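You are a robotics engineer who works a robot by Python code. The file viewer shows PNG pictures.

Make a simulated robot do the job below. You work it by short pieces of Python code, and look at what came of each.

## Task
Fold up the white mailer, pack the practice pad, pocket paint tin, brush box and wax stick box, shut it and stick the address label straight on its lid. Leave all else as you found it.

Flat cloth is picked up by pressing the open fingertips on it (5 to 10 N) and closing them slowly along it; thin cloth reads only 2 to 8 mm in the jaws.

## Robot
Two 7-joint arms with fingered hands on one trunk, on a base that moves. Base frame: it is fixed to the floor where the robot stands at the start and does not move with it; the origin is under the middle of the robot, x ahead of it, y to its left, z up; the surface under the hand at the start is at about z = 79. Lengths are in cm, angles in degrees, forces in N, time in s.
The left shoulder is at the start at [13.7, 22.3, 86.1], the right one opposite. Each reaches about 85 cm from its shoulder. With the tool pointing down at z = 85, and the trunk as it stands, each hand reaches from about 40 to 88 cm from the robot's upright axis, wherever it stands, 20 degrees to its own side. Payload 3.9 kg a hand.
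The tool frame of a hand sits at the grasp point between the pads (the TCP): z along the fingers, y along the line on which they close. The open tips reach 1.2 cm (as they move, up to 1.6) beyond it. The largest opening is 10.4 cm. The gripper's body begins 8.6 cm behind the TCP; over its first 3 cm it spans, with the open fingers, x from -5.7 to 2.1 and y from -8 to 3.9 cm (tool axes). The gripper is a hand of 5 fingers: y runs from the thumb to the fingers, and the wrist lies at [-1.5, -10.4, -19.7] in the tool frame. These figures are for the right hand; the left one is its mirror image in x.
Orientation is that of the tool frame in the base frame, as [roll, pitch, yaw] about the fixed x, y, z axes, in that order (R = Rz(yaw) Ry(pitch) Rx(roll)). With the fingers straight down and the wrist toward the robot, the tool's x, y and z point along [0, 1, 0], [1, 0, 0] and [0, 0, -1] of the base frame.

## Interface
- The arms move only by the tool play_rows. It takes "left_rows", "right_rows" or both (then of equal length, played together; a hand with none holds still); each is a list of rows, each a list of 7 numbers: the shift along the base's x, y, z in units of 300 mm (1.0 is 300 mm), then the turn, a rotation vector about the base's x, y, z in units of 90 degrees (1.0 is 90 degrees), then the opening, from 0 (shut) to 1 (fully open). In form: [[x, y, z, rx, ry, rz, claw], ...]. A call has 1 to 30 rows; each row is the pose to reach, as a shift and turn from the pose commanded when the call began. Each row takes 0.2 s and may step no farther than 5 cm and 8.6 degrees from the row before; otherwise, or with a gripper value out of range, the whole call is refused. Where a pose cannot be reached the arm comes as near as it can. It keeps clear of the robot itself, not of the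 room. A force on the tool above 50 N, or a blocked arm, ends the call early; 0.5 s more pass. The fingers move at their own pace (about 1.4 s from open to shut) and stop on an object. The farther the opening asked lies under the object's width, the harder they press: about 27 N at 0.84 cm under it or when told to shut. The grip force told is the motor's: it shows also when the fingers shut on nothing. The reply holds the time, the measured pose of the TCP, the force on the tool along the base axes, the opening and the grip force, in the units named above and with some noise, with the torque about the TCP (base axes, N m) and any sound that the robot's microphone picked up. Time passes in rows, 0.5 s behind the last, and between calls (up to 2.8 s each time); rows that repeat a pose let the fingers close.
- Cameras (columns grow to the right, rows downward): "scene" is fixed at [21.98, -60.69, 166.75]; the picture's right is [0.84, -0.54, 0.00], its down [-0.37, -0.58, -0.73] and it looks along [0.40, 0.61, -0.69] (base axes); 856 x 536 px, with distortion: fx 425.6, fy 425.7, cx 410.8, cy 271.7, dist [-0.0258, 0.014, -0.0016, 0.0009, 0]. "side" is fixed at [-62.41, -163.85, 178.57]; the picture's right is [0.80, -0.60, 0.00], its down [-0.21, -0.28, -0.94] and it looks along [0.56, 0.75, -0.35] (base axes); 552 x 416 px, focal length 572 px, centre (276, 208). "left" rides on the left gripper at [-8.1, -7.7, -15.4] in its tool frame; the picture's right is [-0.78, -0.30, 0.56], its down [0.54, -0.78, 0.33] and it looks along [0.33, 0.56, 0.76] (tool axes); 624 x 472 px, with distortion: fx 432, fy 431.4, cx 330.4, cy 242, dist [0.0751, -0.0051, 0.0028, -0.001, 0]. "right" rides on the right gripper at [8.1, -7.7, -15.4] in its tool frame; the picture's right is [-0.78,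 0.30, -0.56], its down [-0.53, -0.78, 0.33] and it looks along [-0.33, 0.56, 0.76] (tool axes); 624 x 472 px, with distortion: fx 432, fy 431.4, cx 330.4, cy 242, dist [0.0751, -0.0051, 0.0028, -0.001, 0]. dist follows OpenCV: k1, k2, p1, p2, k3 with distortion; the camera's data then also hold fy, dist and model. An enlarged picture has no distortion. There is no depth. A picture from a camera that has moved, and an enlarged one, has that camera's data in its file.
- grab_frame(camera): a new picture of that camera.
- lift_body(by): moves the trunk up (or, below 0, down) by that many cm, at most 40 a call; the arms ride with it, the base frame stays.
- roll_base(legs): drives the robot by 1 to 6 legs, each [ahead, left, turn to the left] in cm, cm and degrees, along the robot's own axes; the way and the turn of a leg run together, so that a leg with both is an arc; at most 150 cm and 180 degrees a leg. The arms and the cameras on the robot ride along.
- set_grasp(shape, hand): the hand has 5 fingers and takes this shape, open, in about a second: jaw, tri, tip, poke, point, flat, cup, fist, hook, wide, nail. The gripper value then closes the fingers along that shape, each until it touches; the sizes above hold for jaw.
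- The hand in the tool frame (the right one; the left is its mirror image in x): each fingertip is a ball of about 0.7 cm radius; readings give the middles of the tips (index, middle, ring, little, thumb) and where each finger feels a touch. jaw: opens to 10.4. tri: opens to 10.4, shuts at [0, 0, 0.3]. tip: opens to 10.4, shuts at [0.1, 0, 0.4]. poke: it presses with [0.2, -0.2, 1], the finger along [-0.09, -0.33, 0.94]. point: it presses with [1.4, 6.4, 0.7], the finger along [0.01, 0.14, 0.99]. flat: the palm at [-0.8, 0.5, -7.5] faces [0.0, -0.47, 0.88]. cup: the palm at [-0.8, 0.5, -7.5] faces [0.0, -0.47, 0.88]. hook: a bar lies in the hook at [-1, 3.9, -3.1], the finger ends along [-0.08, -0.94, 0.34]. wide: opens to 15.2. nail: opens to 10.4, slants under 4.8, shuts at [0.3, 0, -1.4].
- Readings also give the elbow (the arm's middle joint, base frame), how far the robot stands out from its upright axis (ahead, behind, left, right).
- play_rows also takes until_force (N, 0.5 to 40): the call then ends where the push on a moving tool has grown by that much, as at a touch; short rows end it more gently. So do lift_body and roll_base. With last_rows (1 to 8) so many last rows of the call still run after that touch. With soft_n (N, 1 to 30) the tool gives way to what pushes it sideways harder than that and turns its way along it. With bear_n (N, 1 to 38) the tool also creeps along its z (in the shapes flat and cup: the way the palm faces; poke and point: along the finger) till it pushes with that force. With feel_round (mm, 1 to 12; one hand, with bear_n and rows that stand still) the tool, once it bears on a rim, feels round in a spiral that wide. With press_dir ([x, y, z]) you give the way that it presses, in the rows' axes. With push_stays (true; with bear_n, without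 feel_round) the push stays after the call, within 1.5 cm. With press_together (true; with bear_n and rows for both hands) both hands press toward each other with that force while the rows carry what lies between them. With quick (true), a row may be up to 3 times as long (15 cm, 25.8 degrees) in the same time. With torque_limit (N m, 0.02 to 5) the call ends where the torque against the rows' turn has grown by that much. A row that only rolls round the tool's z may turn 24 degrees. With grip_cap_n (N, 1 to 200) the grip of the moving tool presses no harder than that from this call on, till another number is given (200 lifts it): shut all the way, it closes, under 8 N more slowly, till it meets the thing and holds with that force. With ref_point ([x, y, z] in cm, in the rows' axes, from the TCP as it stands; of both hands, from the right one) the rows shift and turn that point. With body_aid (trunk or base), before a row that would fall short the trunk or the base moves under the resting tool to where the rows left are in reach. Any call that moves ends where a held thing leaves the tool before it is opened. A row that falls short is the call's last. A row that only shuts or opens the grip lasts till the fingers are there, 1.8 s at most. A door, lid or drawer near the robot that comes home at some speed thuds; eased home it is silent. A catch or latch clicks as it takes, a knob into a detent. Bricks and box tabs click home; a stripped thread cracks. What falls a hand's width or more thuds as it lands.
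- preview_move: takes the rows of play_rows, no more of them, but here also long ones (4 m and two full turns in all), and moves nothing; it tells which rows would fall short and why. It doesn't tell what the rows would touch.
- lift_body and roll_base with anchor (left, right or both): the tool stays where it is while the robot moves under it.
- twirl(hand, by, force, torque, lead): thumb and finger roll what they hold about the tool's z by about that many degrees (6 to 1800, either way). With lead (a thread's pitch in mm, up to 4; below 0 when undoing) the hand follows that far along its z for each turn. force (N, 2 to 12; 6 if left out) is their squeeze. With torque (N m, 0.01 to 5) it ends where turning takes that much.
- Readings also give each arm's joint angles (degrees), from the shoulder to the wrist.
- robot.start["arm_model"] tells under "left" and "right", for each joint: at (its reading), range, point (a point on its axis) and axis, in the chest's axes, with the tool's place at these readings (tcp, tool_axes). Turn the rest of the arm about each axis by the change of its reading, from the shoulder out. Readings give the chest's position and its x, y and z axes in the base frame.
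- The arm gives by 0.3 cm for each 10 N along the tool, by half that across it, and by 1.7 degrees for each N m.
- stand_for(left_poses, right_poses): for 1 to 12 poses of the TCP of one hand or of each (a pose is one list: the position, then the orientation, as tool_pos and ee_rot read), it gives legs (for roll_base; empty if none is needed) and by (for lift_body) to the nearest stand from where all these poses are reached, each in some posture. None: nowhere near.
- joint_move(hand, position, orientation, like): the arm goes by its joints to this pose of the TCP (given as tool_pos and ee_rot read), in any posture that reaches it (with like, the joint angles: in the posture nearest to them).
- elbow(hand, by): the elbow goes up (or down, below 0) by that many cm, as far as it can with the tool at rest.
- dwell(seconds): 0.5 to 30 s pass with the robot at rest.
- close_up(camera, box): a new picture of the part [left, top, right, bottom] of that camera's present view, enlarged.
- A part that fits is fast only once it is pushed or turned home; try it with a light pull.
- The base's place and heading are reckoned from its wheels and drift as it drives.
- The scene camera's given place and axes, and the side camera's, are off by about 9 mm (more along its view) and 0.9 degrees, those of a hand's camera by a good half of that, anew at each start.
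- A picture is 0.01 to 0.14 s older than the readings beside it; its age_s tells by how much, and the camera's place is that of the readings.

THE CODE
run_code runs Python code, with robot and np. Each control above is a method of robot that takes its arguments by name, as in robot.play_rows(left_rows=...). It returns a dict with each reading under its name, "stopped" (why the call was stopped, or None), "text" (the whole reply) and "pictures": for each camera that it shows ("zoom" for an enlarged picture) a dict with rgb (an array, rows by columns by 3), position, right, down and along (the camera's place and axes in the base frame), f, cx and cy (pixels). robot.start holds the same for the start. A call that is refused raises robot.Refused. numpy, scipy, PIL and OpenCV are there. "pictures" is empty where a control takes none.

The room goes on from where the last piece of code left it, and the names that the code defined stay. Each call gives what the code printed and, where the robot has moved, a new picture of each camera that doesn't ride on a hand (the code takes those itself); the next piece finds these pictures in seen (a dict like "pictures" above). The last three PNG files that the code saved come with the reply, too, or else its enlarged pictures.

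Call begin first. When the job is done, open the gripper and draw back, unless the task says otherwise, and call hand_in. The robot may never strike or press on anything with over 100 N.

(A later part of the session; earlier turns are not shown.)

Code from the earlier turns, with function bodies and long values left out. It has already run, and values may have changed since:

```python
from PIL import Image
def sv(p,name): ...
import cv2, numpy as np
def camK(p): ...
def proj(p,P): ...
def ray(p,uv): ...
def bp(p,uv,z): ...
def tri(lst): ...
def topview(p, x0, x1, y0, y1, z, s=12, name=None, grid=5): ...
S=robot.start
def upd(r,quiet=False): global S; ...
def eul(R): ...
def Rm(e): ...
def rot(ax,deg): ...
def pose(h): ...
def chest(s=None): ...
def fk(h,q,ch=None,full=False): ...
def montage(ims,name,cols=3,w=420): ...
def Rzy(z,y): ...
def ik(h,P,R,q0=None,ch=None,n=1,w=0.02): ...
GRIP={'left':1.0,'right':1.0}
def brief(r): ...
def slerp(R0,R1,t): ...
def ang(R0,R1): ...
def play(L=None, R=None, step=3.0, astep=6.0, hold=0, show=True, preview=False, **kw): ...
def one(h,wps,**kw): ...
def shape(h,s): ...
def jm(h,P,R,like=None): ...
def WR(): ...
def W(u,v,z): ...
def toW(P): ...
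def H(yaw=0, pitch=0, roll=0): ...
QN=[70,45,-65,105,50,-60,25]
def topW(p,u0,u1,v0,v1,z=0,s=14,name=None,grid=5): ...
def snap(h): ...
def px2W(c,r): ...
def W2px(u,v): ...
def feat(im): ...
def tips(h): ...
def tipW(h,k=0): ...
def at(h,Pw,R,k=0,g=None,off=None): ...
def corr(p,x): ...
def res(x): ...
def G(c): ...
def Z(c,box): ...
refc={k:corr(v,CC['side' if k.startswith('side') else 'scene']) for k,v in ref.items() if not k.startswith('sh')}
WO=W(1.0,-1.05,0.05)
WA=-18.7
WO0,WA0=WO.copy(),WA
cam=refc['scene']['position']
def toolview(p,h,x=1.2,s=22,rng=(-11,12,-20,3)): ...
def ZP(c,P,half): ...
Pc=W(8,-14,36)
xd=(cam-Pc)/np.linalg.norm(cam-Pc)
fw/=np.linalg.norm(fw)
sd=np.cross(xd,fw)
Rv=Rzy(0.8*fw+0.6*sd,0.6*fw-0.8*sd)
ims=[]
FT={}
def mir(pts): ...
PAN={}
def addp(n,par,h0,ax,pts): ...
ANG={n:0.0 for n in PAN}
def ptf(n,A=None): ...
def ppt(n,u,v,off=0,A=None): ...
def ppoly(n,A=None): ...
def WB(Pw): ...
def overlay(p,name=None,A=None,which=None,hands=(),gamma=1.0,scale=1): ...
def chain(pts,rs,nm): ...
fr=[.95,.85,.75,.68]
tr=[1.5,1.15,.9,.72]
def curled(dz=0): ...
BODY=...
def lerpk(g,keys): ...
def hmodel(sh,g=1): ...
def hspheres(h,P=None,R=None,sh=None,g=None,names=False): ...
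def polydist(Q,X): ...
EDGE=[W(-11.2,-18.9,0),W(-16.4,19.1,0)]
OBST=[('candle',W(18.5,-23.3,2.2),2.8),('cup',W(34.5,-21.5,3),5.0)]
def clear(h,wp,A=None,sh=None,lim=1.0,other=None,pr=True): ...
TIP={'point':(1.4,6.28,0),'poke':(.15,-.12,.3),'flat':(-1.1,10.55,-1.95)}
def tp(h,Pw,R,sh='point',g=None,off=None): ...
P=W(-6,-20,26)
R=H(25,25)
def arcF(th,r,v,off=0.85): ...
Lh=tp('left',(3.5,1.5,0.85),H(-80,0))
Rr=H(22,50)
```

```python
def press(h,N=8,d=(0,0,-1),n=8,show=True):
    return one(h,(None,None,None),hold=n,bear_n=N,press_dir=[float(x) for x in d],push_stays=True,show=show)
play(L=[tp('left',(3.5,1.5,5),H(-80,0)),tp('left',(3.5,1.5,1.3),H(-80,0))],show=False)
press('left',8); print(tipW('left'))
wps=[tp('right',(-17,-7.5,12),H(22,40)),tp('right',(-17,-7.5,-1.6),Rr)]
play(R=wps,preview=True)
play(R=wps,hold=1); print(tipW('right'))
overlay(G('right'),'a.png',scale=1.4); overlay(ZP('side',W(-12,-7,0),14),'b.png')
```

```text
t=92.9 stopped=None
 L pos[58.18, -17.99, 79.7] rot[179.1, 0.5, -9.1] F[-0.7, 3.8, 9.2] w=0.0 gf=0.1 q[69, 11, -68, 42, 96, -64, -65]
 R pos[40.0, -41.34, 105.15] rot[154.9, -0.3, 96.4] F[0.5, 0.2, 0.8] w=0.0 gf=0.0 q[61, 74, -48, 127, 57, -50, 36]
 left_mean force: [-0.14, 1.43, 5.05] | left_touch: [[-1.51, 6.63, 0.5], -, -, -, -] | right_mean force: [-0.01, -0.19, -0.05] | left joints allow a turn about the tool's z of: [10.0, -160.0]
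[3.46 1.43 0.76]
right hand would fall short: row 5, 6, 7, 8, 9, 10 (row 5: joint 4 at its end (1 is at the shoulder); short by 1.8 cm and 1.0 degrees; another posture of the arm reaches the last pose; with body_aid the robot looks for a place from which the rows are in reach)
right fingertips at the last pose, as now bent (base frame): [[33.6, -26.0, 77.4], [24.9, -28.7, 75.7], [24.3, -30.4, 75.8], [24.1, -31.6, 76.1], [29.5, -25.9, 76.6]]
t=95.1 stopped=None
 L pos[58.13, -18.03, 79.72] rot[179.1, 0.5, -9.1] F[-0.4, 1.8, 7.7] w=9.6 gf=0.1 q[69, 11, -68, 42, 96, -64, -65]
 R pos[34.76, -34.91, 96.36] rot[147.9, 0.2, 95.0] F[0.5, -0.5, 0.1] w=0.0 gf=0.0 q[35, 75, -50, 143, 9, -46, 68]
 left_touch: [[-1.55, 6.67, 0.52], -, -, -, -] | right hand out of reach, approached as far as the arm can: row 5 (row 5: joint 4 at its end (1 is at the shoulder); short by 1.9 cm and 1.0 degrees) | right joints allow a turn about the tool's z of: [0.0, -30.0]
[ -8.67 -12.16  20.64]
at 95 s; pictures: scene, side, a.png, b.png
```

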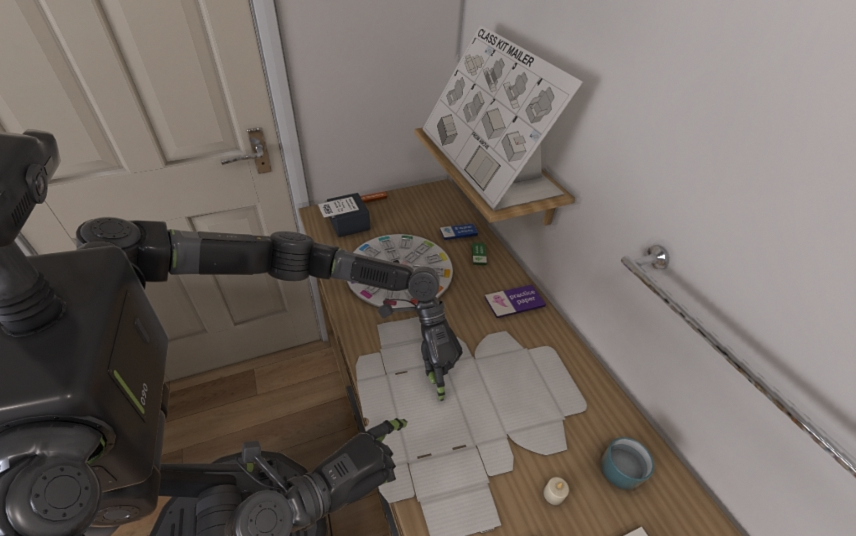

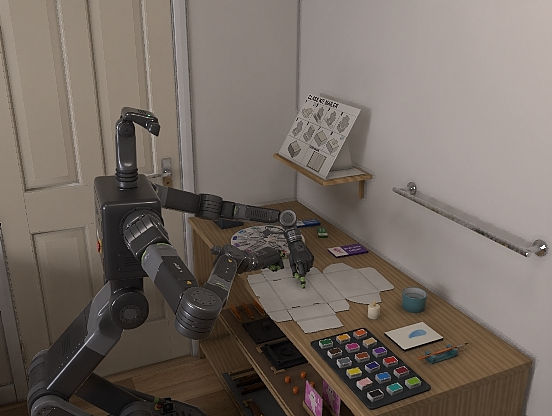

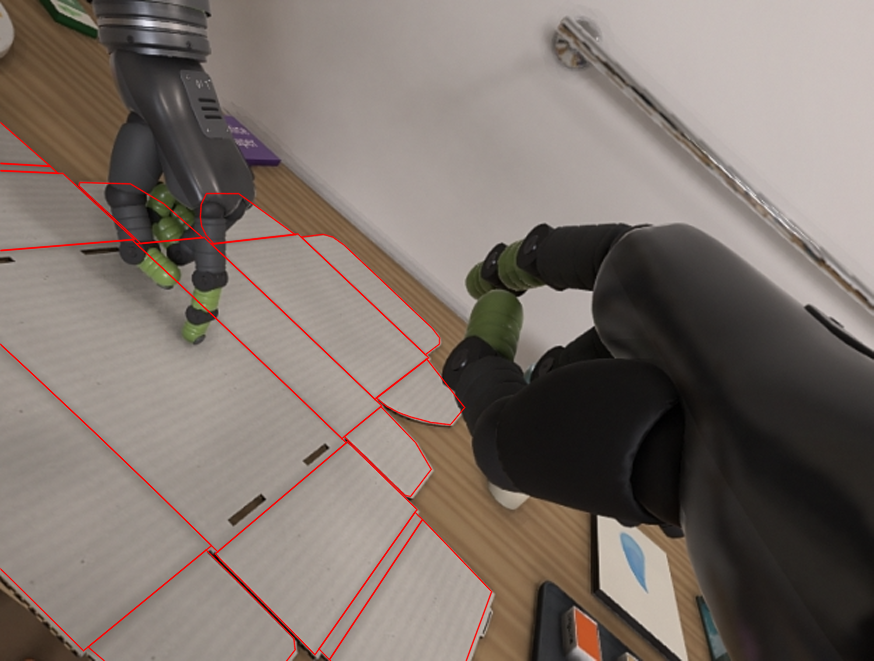

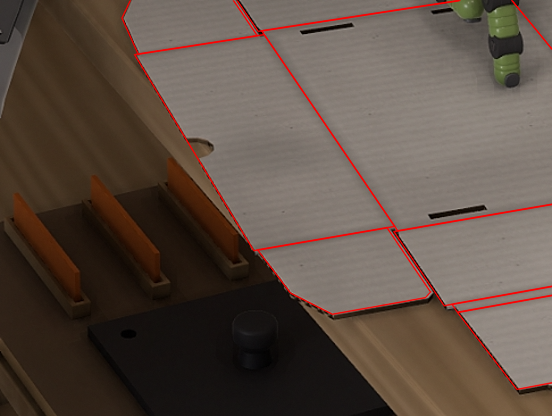

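```python
import io,contextlib
def okp(**k):
    with contextlib.redirect_stdout(io.StringIO()): r=play(preview=True,**k)
    ok='fall short' not in r['text']
    if not ok: print('PREVIEW:',r['text'].split('fingertips')[0])
    return ok
class Stop(Exception): pass
def go(L=None,R=None,allow=False,**kw):
    if not okp(L=L,R=R): raise Stop('not in reach')
    r=play(L=L,R=R,**kw)
    if 'out of reach' in r['text']: brief(r); raise Stop('fell short')
    if r['stopped'] and not allow and 'until_force' not in kw: raise Stop(r['stopped'])
    return r
go(R=[tp('right',(-8,-10,10),H(22,45)),tp('right',(-17,-7.5,5),Rr),tp('right',(-17,-7.5,-1.6),Rr)],hold=1); print(tipW('right'))
overlay(G('right'),'a.png',scale=1.4); overlay(ZP('side',W(-12,-7,0),14),'b.png')
```

```text
t=98.0 stopped=None
 L pos[58.12, -17.98, 79.61] rot[179.1, 0.3, -9.0] F[0.9, 0.4, 6.6] w=9.6 gf=0.1 q[69, 12, -68, 43, 96, -64, -64]
 R pos[29.76, -27.43, 72.68] rot[129.9, 0.0, 93.2] F[-0.4, -0.1, -0.3] w=0.0 gf=0.1 q[-4, 46, -58, 108, -95, -45, 123]
 left_touch: [[-1.49, 6.62, 0.62], -, -, -, -] | right joints allow a turn about the tool's z of: [130.0, -270.0]
[-16.9   -7.31  -1.54]
at 98 s; pictures: scene, side, a.png, b.png
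```

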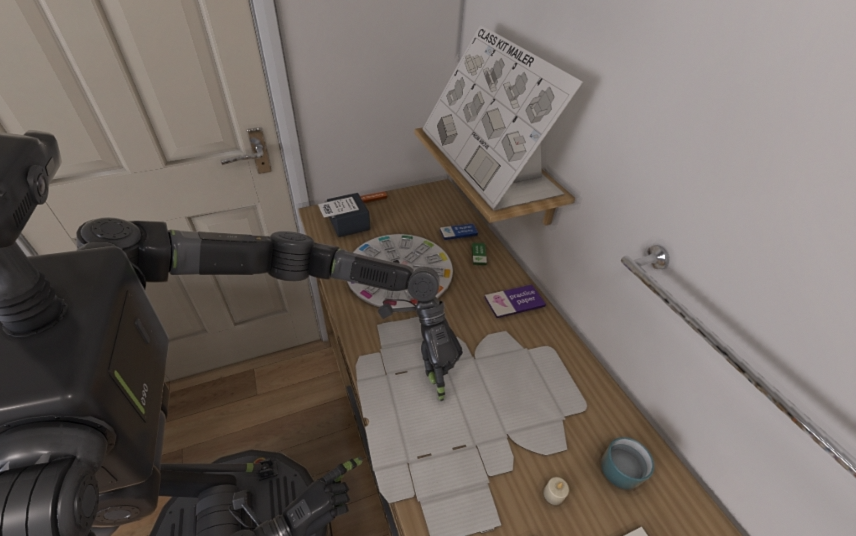

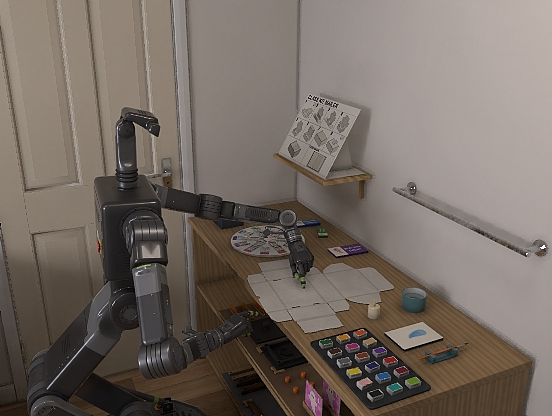

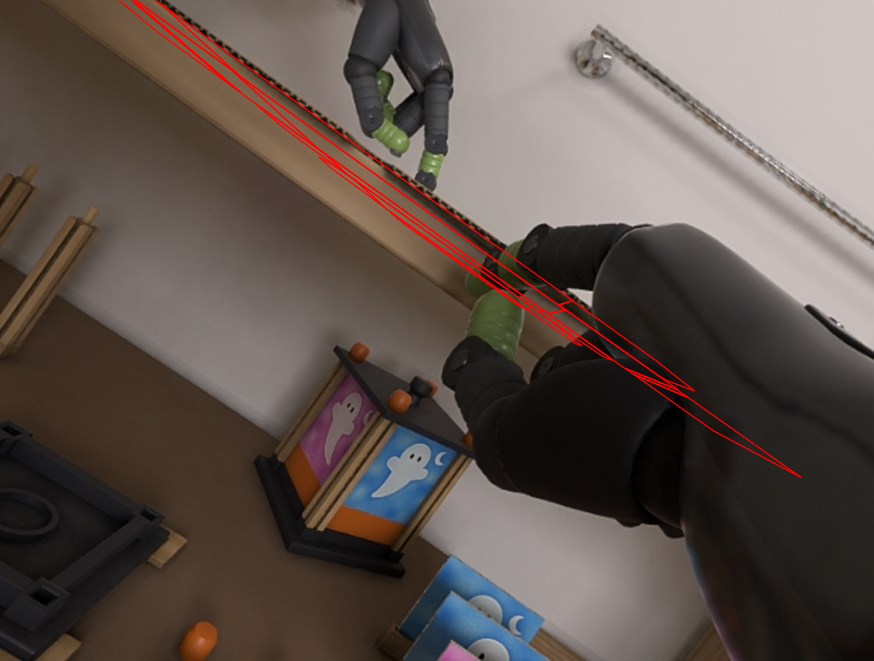

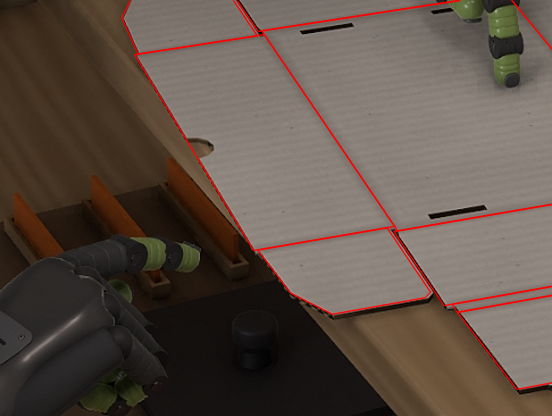

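```python
def mf(h): 
    return np.array(S.get(h+'_mean force',S[h+'_force']))@WR()
go(R=tp('right',(-13.9,-7.5,-1.6),Rr),step=1,until_force=4,show=False); print(S['stopped'],tipW('right'))
for th,r_ in [(10,6.7),(25,6.4),(45,6.0)]:
    go(R=tp('right',arcF(th,r_,-7.5),Rr),step=0.6,hold=4,show=False); print(th,tipW('right'),mf('right'),S.get('right_touch'))
overlay(G('right'),'a.png',{'F':45},scale=1.4); overlay(ZP('side',W(-8,-3,0),16),'b.png',{'F':45})
```

```text
None [-13.9   -7.55  -1.75]
10 [-13.78  -7.4    0.53] [-1.   -0.15 -1.88] [[1.3, 6.9, -1.14], None, None, None, None]
25 [-13.3   -7.7    2.02] [-2.9  -0.48 -2.  ] [[1.21, 6.75, -1.2], None, None, None, None]
45 [-11.98  -7.38   3.74] [-2.75 -0.32 -2.21] [[1.18, 6.67, -1.92], None, None, None, None]
at 106 s; pictures: scene, side, a.png, b.png
```

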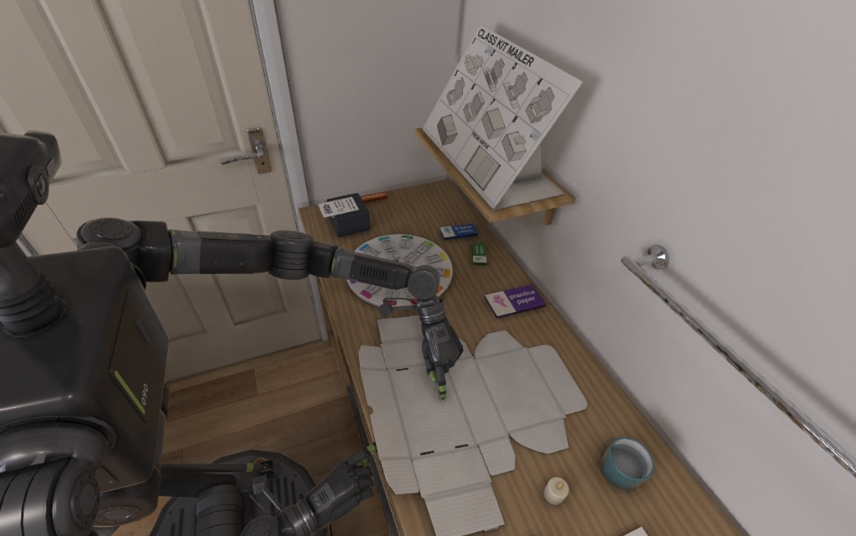

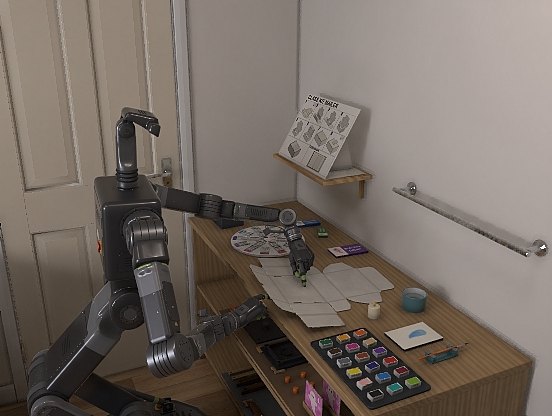

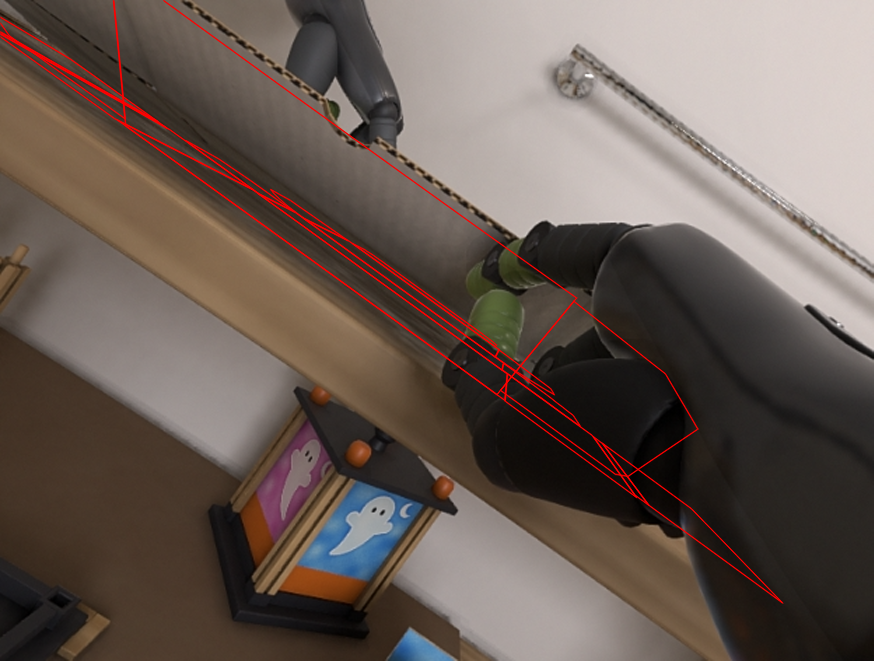

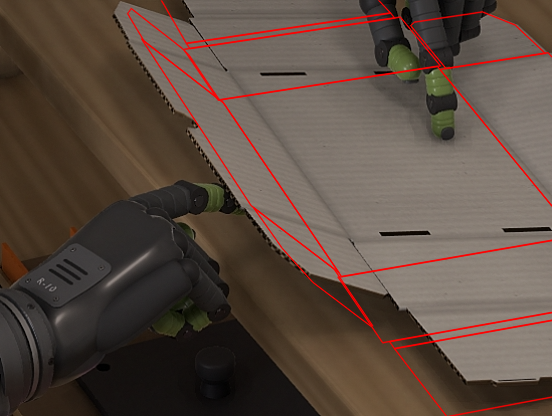

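```python
print(tipW('left'),mf('left'))
go(R=[tp('right',arcF(25,6.5,-7.5),Rr),tp('right',(-15.5,-7.5,0),Rr),tp('right',(-17,-7.5,0),Rr)],step=0.8,hold=3); print(tipW('left'))
overlay(G('right'),'a.png',{'F':15},scale=1.4); overlay(ZP('side',W(-8,-3,0),16),'b.png',{'F':15}); overlay(ZP('scene',W(2,0,0),24),'c.png',{'F':15})
```

```text
[3.65 1.42 1.28] [3.02 0.25 9.76]
t=108.8 stopped=None
 L pos[58.03, -17.95, 79.78] rot[179.3, 0.3, -9.2] F[-1.6, 0.6, 6.9] w=9.57 gf=0.1 q[69, 12, -68, 43, 96, -65, -64]
 R pos[29.66, -27.74, 74.3] rot[130.1, -0.1, 93.0] F[-0.2, -0.1, 0.4] w=0.0 gf=0.1 q[-5, 48, -57, 112, -92, -44, 120]
 left_mean force: [-0.55, 0.87, 6.66] | left_touch: [[-1.5, 6.55, 0.47], -, -, -, -] | right_mean force: [-0.18, -0.22, 0.3] | right joints allow a turn about the tool's z of: [130.0, -270.0]
[3.27 1.57 0.8 ]
at 109 s; pictures: scene, side, a.png, b.png, c.png
```

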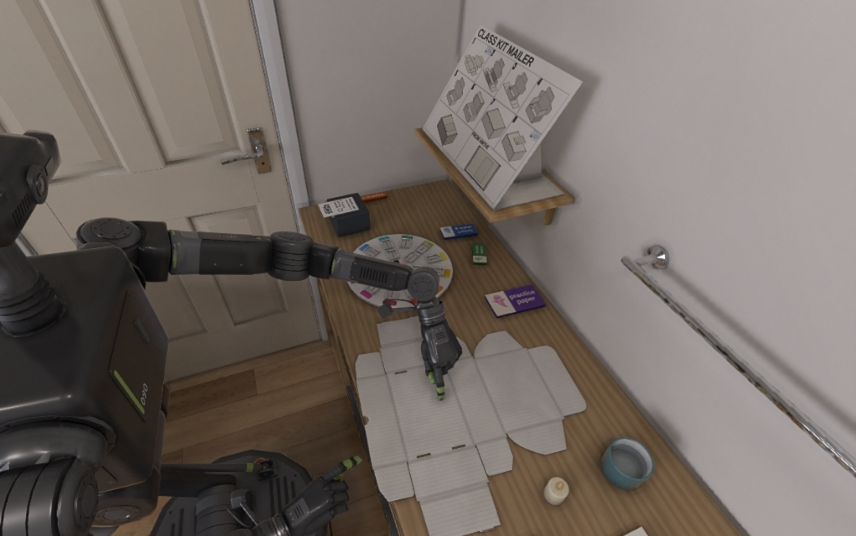

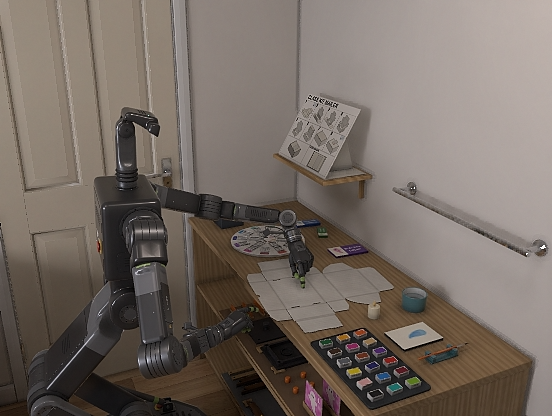

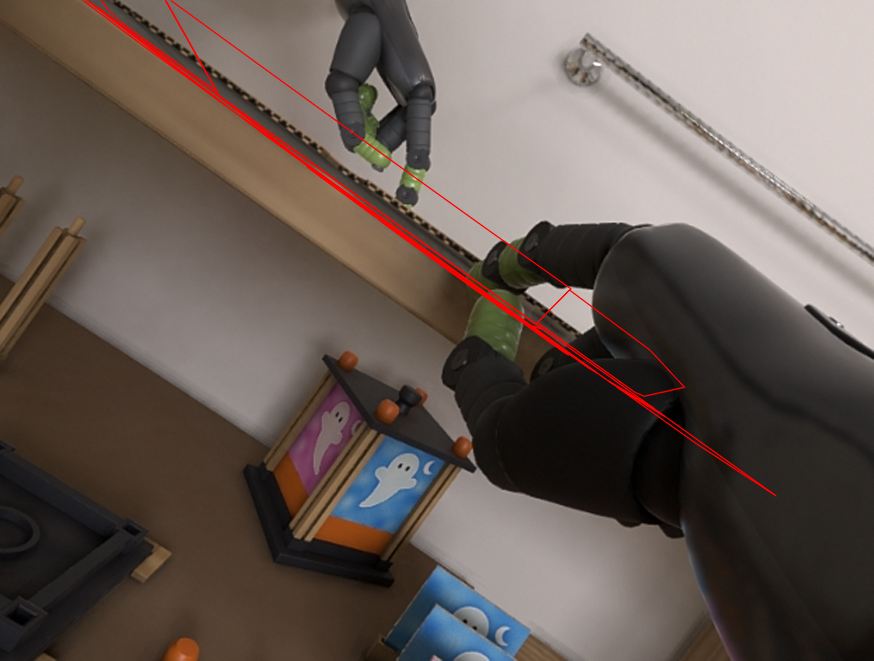

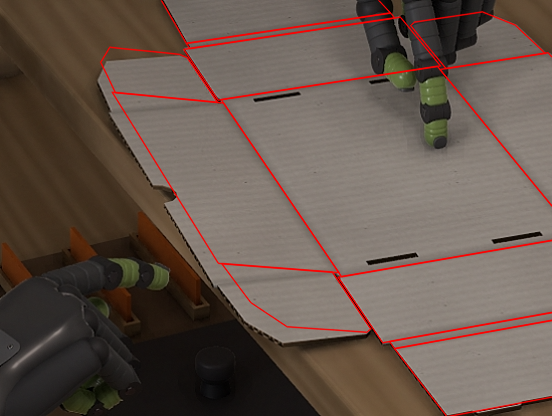

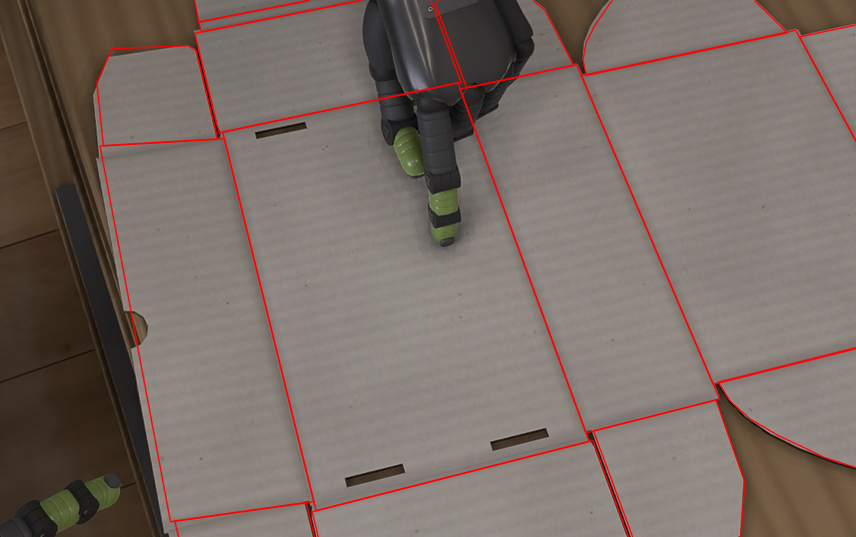

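```python
RL=H(-85,0); Lh=tp('left',(0.5,0,0.85),RL); clear('left',Lh,{'F':130},lim=2)
go(L=[tp('left',(3.4,1.5,2.5),H(-80,0)),tp('left',(0.5,0,2.5),RL),tp('left',(0.5,0,1.2),RL)],show=False)
press('left',15,n=10); print(tipW('left'),S['left_fingertips'][0])
go(R=[tp('right',(-17,-7.5,-1.3),Rr),tp('right',(-13.9,-7.5,-1.3),Rr)],step=1,show=False)
for th,r_,pit in [(15,6.6,50),(30,6.3,50),(45,6.0,50),(60,5.8,48),(75,5.8,45),(90,5.8,42)]:
    go(R=tp('right',arcF(th,r_,-7.5),H(22,pit)),step=0.6,hold=4,show=False); print(th,tipW('right'),mf('right'),S.get('right_touch')[0],tipW('left'))
overlay(G('right'),'a.png',{'F':90},scale=1.4); overlay(ZP('side',W(-8,-3,0),16),'b.png',{'F':90}); overlay(ZP('scene',W(2,0,0),24),'c.png',{'F':90})
```

```text
[('base', 'idxT', -0.1), ('F', 'thb1', 0.8), ('eFL', 'thb1', 1.9), ('table', 'idxT', 0.2)]
t=112.3 stopped=None
 L pos[55.5, -18.58, 79.62] rot[178.7, -0.1, -13.7] F[0.3, 4.6, 13.9] w=9.57 gf=0.1 q[67, 13, -67, 50, 94, -65, -64]
 R pos[29.66, -27.66, 74.32] rot[129.9, 0.0, 93.1] F[-0.4, 0.8, -0.2] w=0.0 gf=0.1 q[-5, 48, -57, 112, -92, -44, 120]
 left_mean force: [0.66, 4.26, 12.77] | left_touch: [[-1.65, 6.71, 0.53], -, -, -, -] | right_mean force: [0.1, -0.05, -0.02] | left joints allow a turn about the tool's z of: [20.0, -170.0]
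[0.48 0.2  0.7 ] [-1.44, 6.22, 0.01]
15 [-13.49  -7.67   0.78] [-1.71 -0.09 -2.19] [1.24, 6.7, -1.26] [ 0.61 -0.11  0.85]
30 [-13.13  -7.39   2.48] [-1.55 -0.84 -4.14] [1.08, 6.89, -0.26] [ 0.52 -0.13  0.66]
45 [-12.14  -7.54   3.76] [-3.1  -0.02 -2.66] [1.01, 6.85, -0.22] [ 0.58 -0.13  0.66]
60 [-10.67  -7.53   4.75] [-4.26 -0.63 -1.  ] [0.95, 6.86, 0.54] [ 0.58 -0.25  0.69]
75 [-9.78 -7.57  5.18] [-3.53 -0.53 -2.13] [1.01, 6.76, 0.62] [ 0.58 -0.27  0.69]
90 [-7.65 -7.48  6.13] [-2.9   0.09 -1.53] [1.13, 7.13, 0.4] [ 0.66 -0.19  0.58]
at 126 s; pictures: scene, side, a.png, b.png, c.png
```

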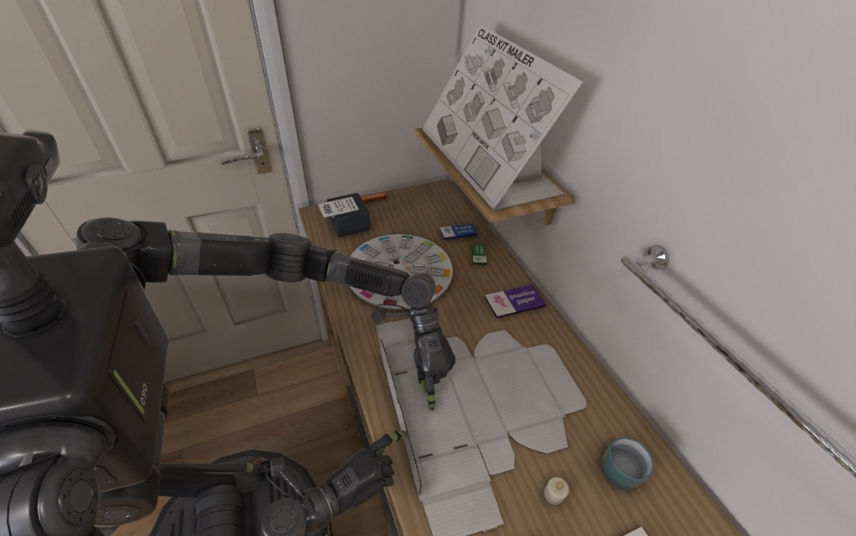

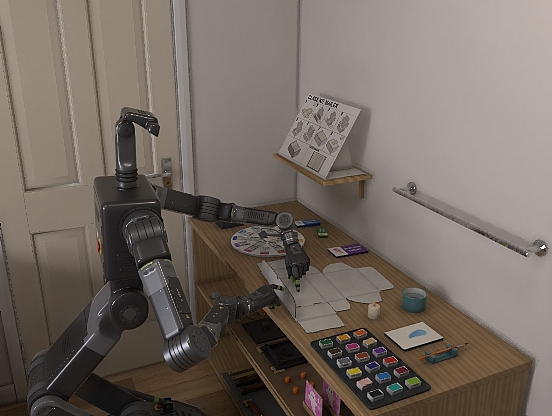

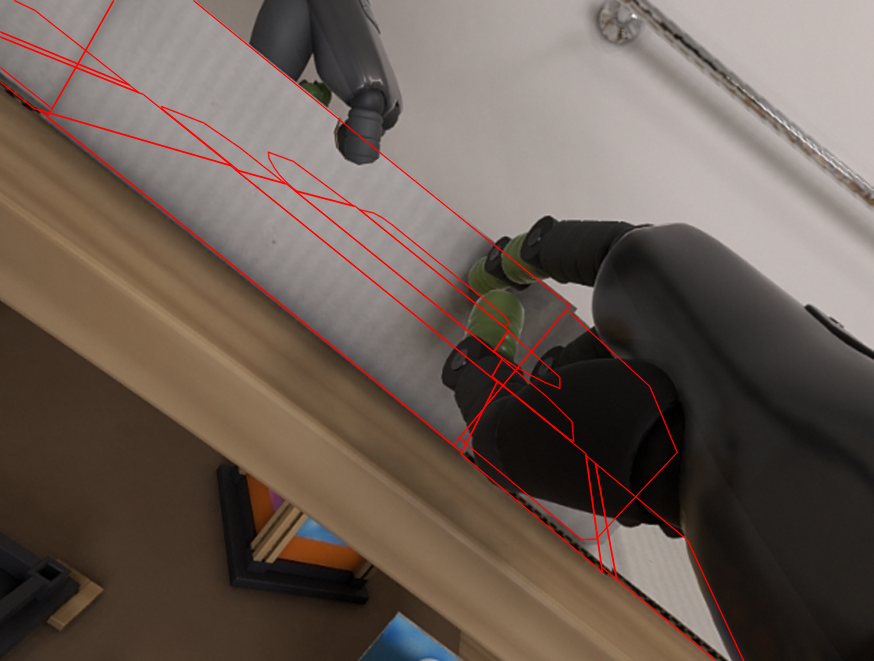

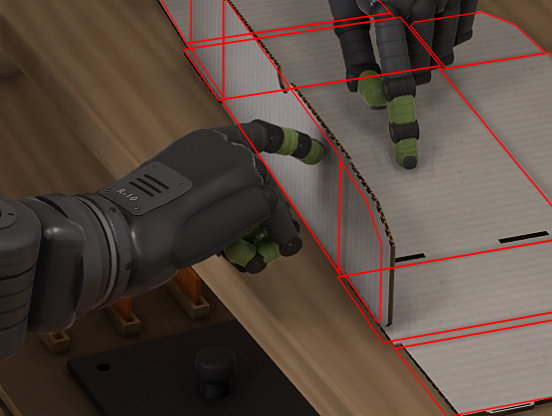

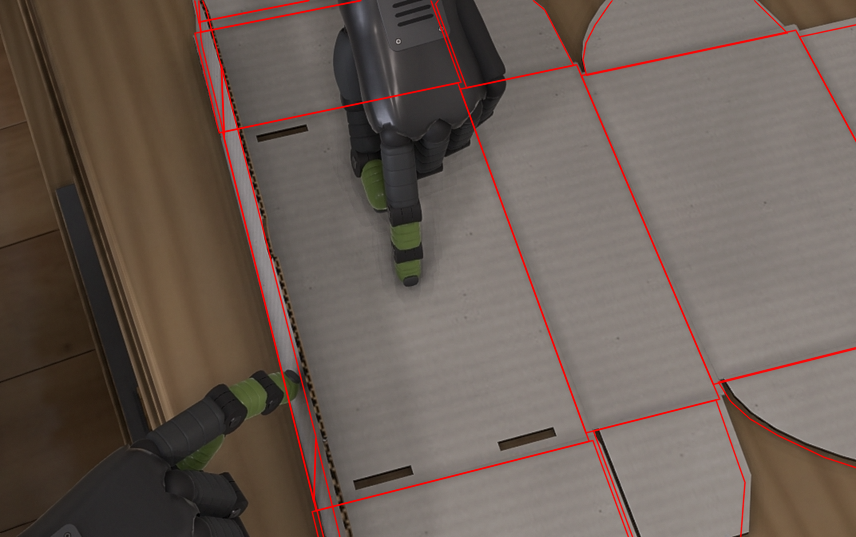

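```python
go(R=[tp('right',arcF(60,6.0,-7.5),H(22,45)),tp('right',(-15.5,-5,4.5),H(22,45))],step=0.8,hold=3,show=False)
def look(A=None,c=(0,0,3),half=20,cams=('side','scene'),which=None,gamma=0.8):
    out={}
    for k,cm in enumerate(cams):
        p=ZP(cm,W(*c),half*(0.8 if cm=='side' else 1)) if cm in('side','scene') else G(cm)
        overlay(p,'abc'[k]+'.png',A,which=which,gamma=gamma,scale={'side':1.6,'scene':1}.get(cm,1.4)); out[cm]=p
    return out
V=look({'F':60},c=(-3,0,2),half=22)
```

```text
at 129 s; pictures: scene, side, a.png, b.png
```

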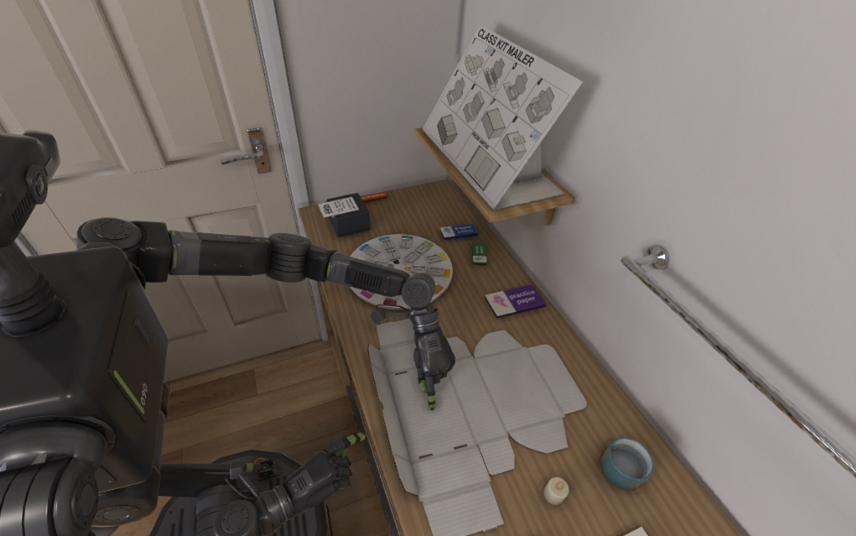

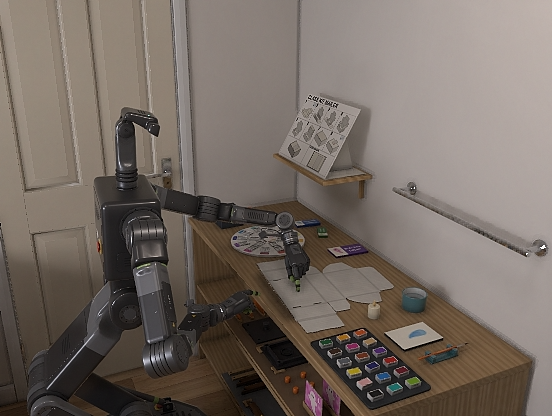

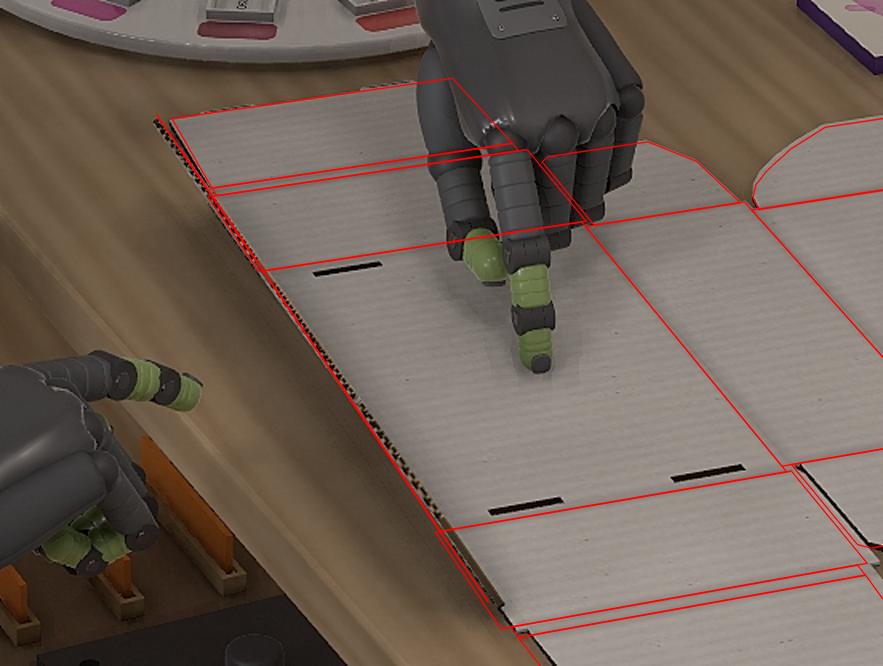

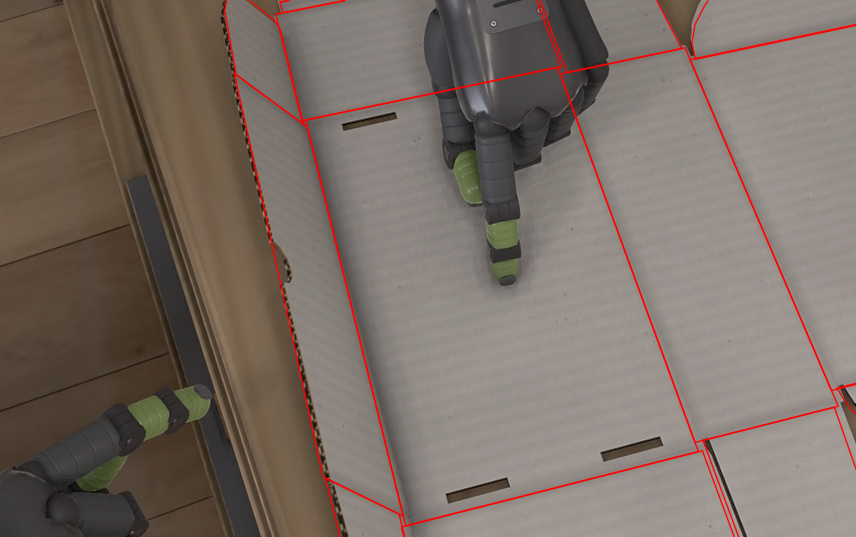

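```python
SL=np.array([(3.77,10.17),(-3.77,10.17),(3.77,-10.17),(-3.77,-10.17)])
def shiftW(du,dv,da):
    global WO,WA
    WO=W(du,dv,0); WA=WA+da
def slots(p,use=(0,1,2,3),apply=True,sr=1.2):
    src=[];dst=[];s=20
    for k in use:
        u,v=SL[k]; im=topW(p,u-2.2-sr,u+2.2+sr,v-.7-sr,v+.7+sr,z=0.2,s=s,grid=0).astype(np.float32)[...,2]
        T=np.ones((int(4.4*s),int(1.4*s)),np.float32); T[int(.73*s):int(3.67*s),int(.47*s):int(.93*s)]=0; T=cv2.GaussianBlur(T,(0,0),1)
        m=cv2.matchTemplate(im,T,cv2.TM_CCOEFF_NORMED); _,mx,_,(bx,by)=cv2.minMaxLoc(m)
        d=np.array([sr-by/s,sr-bx/s]); print(k,round(mx,2),d,end='; ')
        if mx>0.75: src.append(SL[k]); dst.append(SL[k]+d)
    if len(src)>=2:
        src=np.array(src);dst=np.array(dst); a=src-src.mean(0); b=dst-dst.mean(0)
        th=np.arctan2((a[:,0]*b[:,1]-a[:,1]*b[:,0]).sum(),(a*b).sum()); t=dst.mean(0)-rot([0,0,1],np.degrees(th)+1e-9)[:2,:2]@src.mean(0)
        print('shift',t,round(np.degrees(th),2))
        if apply: shiftW(t[0],t[1],np.degrees(th))
slots(refc['blank'],apply=False)
slots(V['scene'])
vv=-1.8
wps=[tp('right',arcF(th,r_,vv),H(22,pit)) for th,r_,pit in [(50,6.2,45),(60,5.8,45),(75,5.7,42),(90,5.7,38),(105,5.7,32),(114,5.7,28),(121,5.7,25)]]
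for wp,th in zip(wps[3:],(90,105,114,123)): clear('right',wp,{'F':th},lim=1.5)
clear('left',(*pose('left'),1),{'F':124},lim=2)
```

```text
0 0.97 [0. 0.]; 1 0.97 [0. 0.]; 2 0.97 [ 0.   -0.05]; 3 0.96 [-0.05  0.  ]; shift [-0.01 -0.01] -0.08
0 0.22 [ 0.3  -0.25]; 1 0.94 [-0.05 -0.1 ]; 2 0.95 [0.3 0. ]; 3 0.93 [ 0.25 -0.15]; shift [ 0.11 -0.06] 0.92
[('F', 'idxT', 0.0)]
[('F', 'idxT', 0.1)]
[('F', 'idxT', 0.0)]
[('F', 'idxT', 0.2)]
[('base', 'idxT', -0.2), ('F', 'thb0', 1.5), ('table', 'idxT', -0.0)]
at 129 s; pictures: none, as the robot has not moved
```

```python
go(R=wps,step=0.7,hold=4,show=False); print(tipW('right'),mf('right'))
p=ZP('side',W(-5,0,3),17); overlay(p,'c.png',{'F':122},which=['base','F','eFR','eFL'],scale=1.6,gamma=.8)
go(R=wps[-2:0:-1],step=0.8,hold=3,show=False)
V=look({'F':89},c=(-3,0,2),half=22,which=['base','F','eFR','eFL'])
```

```text
[-4.88 -1.74  5.59] [-3.45  0.11  0.24]
at 137 s; pictures: scene, side, c.png, a.png, b.png
```

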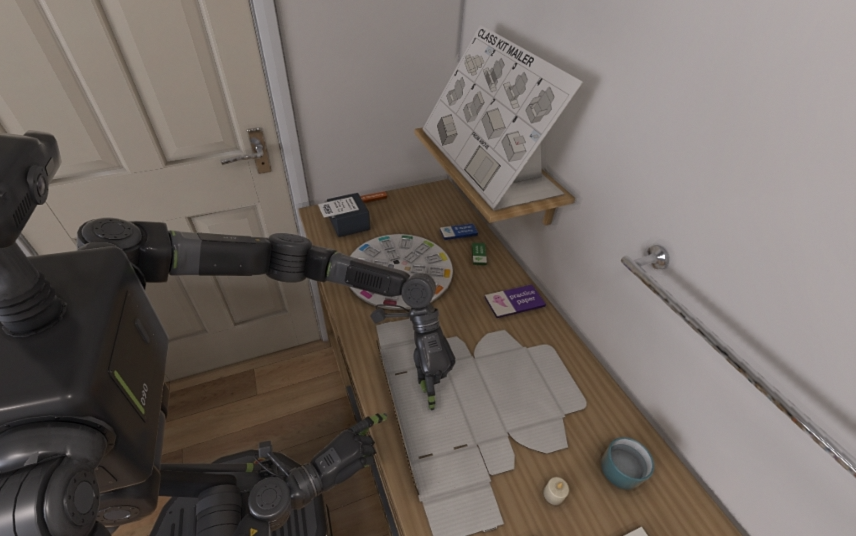

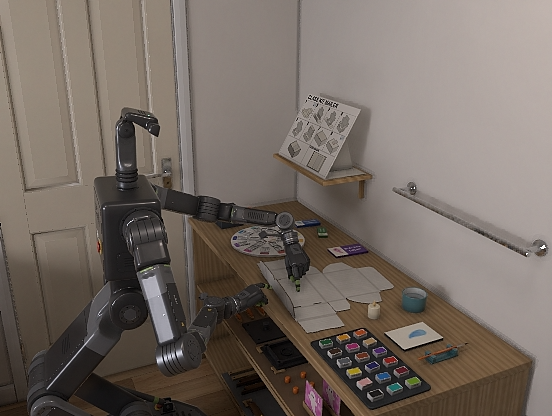

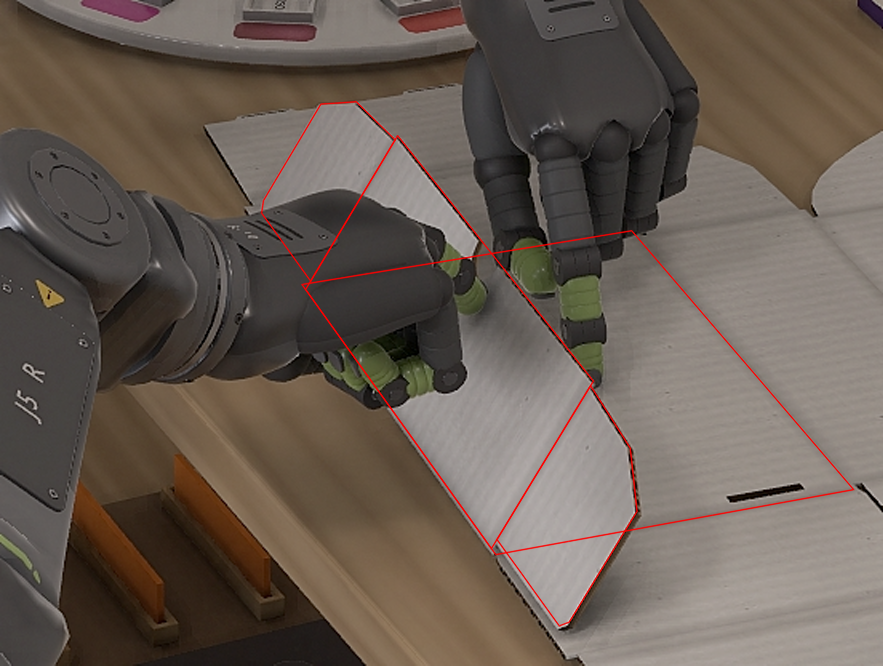

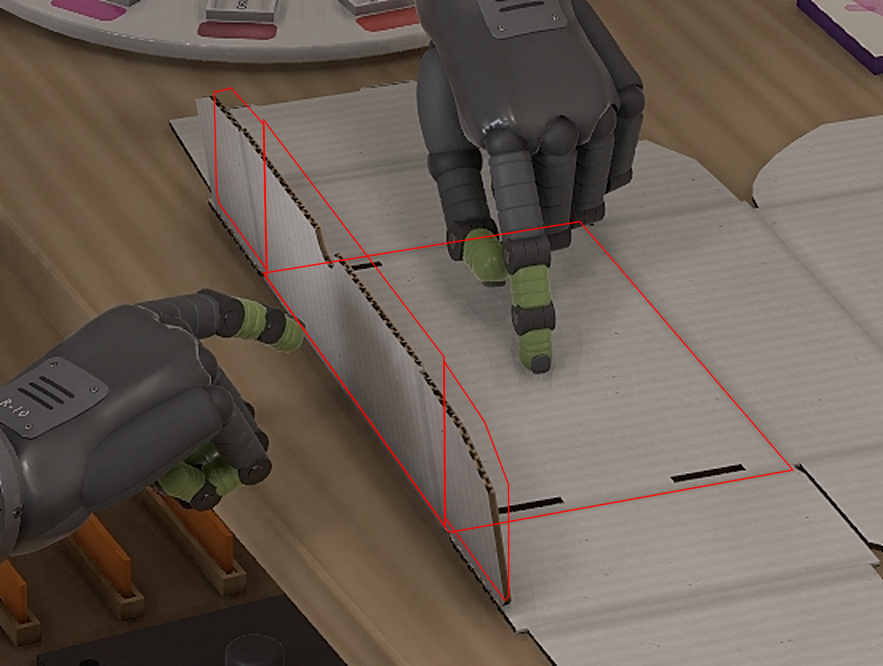

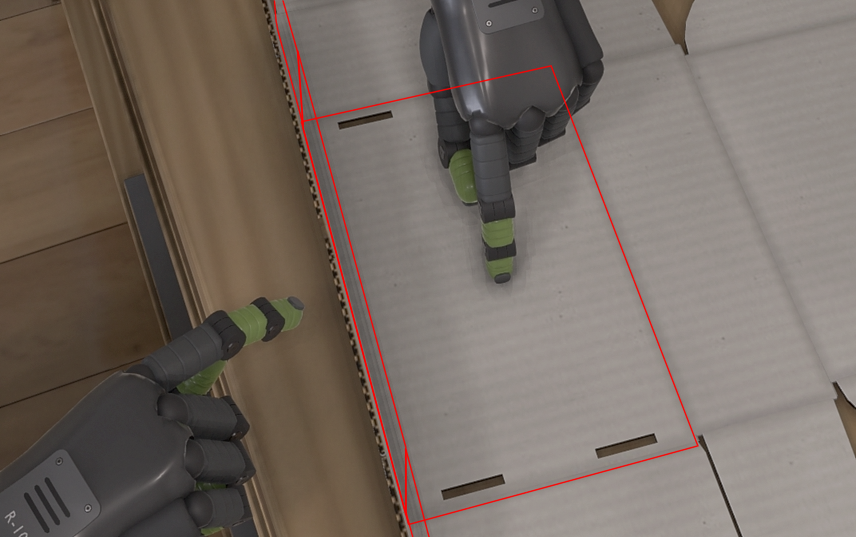

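```python
EDG={'F':[((-14.4,-10.5),(-14.4,-1.3)),((-14.4,1.3),(-14.4,10.5))]}
for s,sg in (('L',1),('R',-1)):
    for e,su in (('eF',-1),('eB',1)):
        EDG[e+s]=[((su*14.2,sg*11),(su*13.9,sg*14.8)),((su*13.9,sg*14.8),(su*12.6,sg*17.2)),((su*12.6,sg*17.2),(su*7.9,sg*17.2))]
    EDG['i'+s]=[((-6.6,sg*25.9),(6.6,sg*25.9)),((-6.9,sg*18.9),(-6.6,sg*25.9)),((6.9,sg*18.9),(6.6,sg*25.9))]
    EDG['o'+s]=[((-7.3,sg*11),(-7.3,sg*18.1)),((7.3,sg*11),(7.3,sg*18.1))]
    EDG['w'+s]=[((18.3,sg*14.6),(20.6,sg*16.1)),((20.6,sg*16.1),(25.5,sg*16.1)),((25.5,sg*16.1),(27.7,sg*9.7))]
EDG['tuck']=[((35.1,-7.2),(35.1,7.2)),((28.5,-9.25),(33.1,-9.25)),((28.5,9.25),(33.1,9.25))]
def darkmap(p):
    g=p['rgb'][...,2].astype(np.float32); k=int(max(5,p['f']/np.linalg.norm(p['position']-WO)*0.7))|1
    bh=cv2.morphologyEx(g,cv2.MORPH_BLACKHAT,cv2.getStructuringElement(cv2.MORPH_ELLIPSE,(k,k)))
    return cv2.GaussianBlur(np.minimum(bh,60),(0,0),max(1,k/6))
def escore(ps,dm,panels,A):
    X=[]
    for n in panels:
        R,t=ptf(n,A)
        for a,b in EDG[n]:
            m=int(np.linalg.norm(np.subtract(a,b))*3)+1; X.append(np.linspace([*a,.12],[*b,.12],m)@R.T+t)
    X=WB(np.vstack(X)); out=[]
    for p,d in zip(ps,dm):
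        uv=proj(p,X).astype(np.float32); out.append(cv2.remap(d,uv[:,:1],uv[:,1:],cv2.INTER_LINEAR).mean())
    return np.array(out)
def gauge(V,n,lo,hi,panels=None,setit=True):
    ps=list(V.values()); dm=[darkmap(p) for p in ps]; a=np.arange(lo,hi+.1,.5)
    sc=np.array([escore(ps,dm,panels or [n],{n:x}) for x in a]); best=float(a[sc.sum(1).argmax()])
    print(n,'->',best,{k:(float(a[sc[:,i].argmax()]),round(float(sc[:,i].max()),1)) for i,k in enumerate(V)})
    if setit: ANG[n]=best
    return best
gauge(V,'F',60,110,['F','eFL','eFR'])
clear('left',(*pose('left'),1),{'F':131},lim=2)
wps=[tp('right',arcF(th,r_,vv),H(22,pit)) for th,r_,pit in [(60,5.8,45),(75,5.7,42),(90,5.7,38),(105,5.7,32),(118,5.7,27),(126,5.7,24),(130,5.7,22)]]
clear('right',wps[-1],{'F':131},lim=1.5)
go(R=wps,step=0.7,hold=4,show=False); print(tipW('right'),mf('right'))
gauge({'side':ZP('side',W(-5,0,3),17),'scene':ZP('scene',W(-3,0,3),22)},'F',110,140,['F','eFL','eFR'])
go(R=wps[-2::-1],step=0.8,hold=3,show=False)
V=look({'F':87},c=(-3,0,2),half=22,which=['base','F','eFR','eFL']); slots(V['scene']); gauge(V,'F',60,110,['F','eFL','eFR'])
```

```text
F -> 81.0 {'side': (81.0, 29.9), 'scene': (81.0, 15.6)}
[('base', 'idxT', -0.2), ('F', 'thb1', 0.7), ('eFL', 'thb0', 1.8), ('table', 'idxT', 0.0)]
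[('F', 'idxT', 0.1)]
[-4.3  -1.82  5.34] [-3.99 -0.08  0.86]
F -> 129.0 {'side': (130.0, 17.6), 'scene': (128.5, 18.8)}
0 0.22 [ 0.35 -0.25]; 1 0.94 [0. 0.]; 2 0.95 [0. 0.]; 3 0.93 [0. 0.]; shift [-0.  0.] 0.0
F -> 90.5 {'side': (91.0, 28.0), 'scene': (90.5, 20.4)}
at 143 s; pictures: scene, side, a.png, b.png
```

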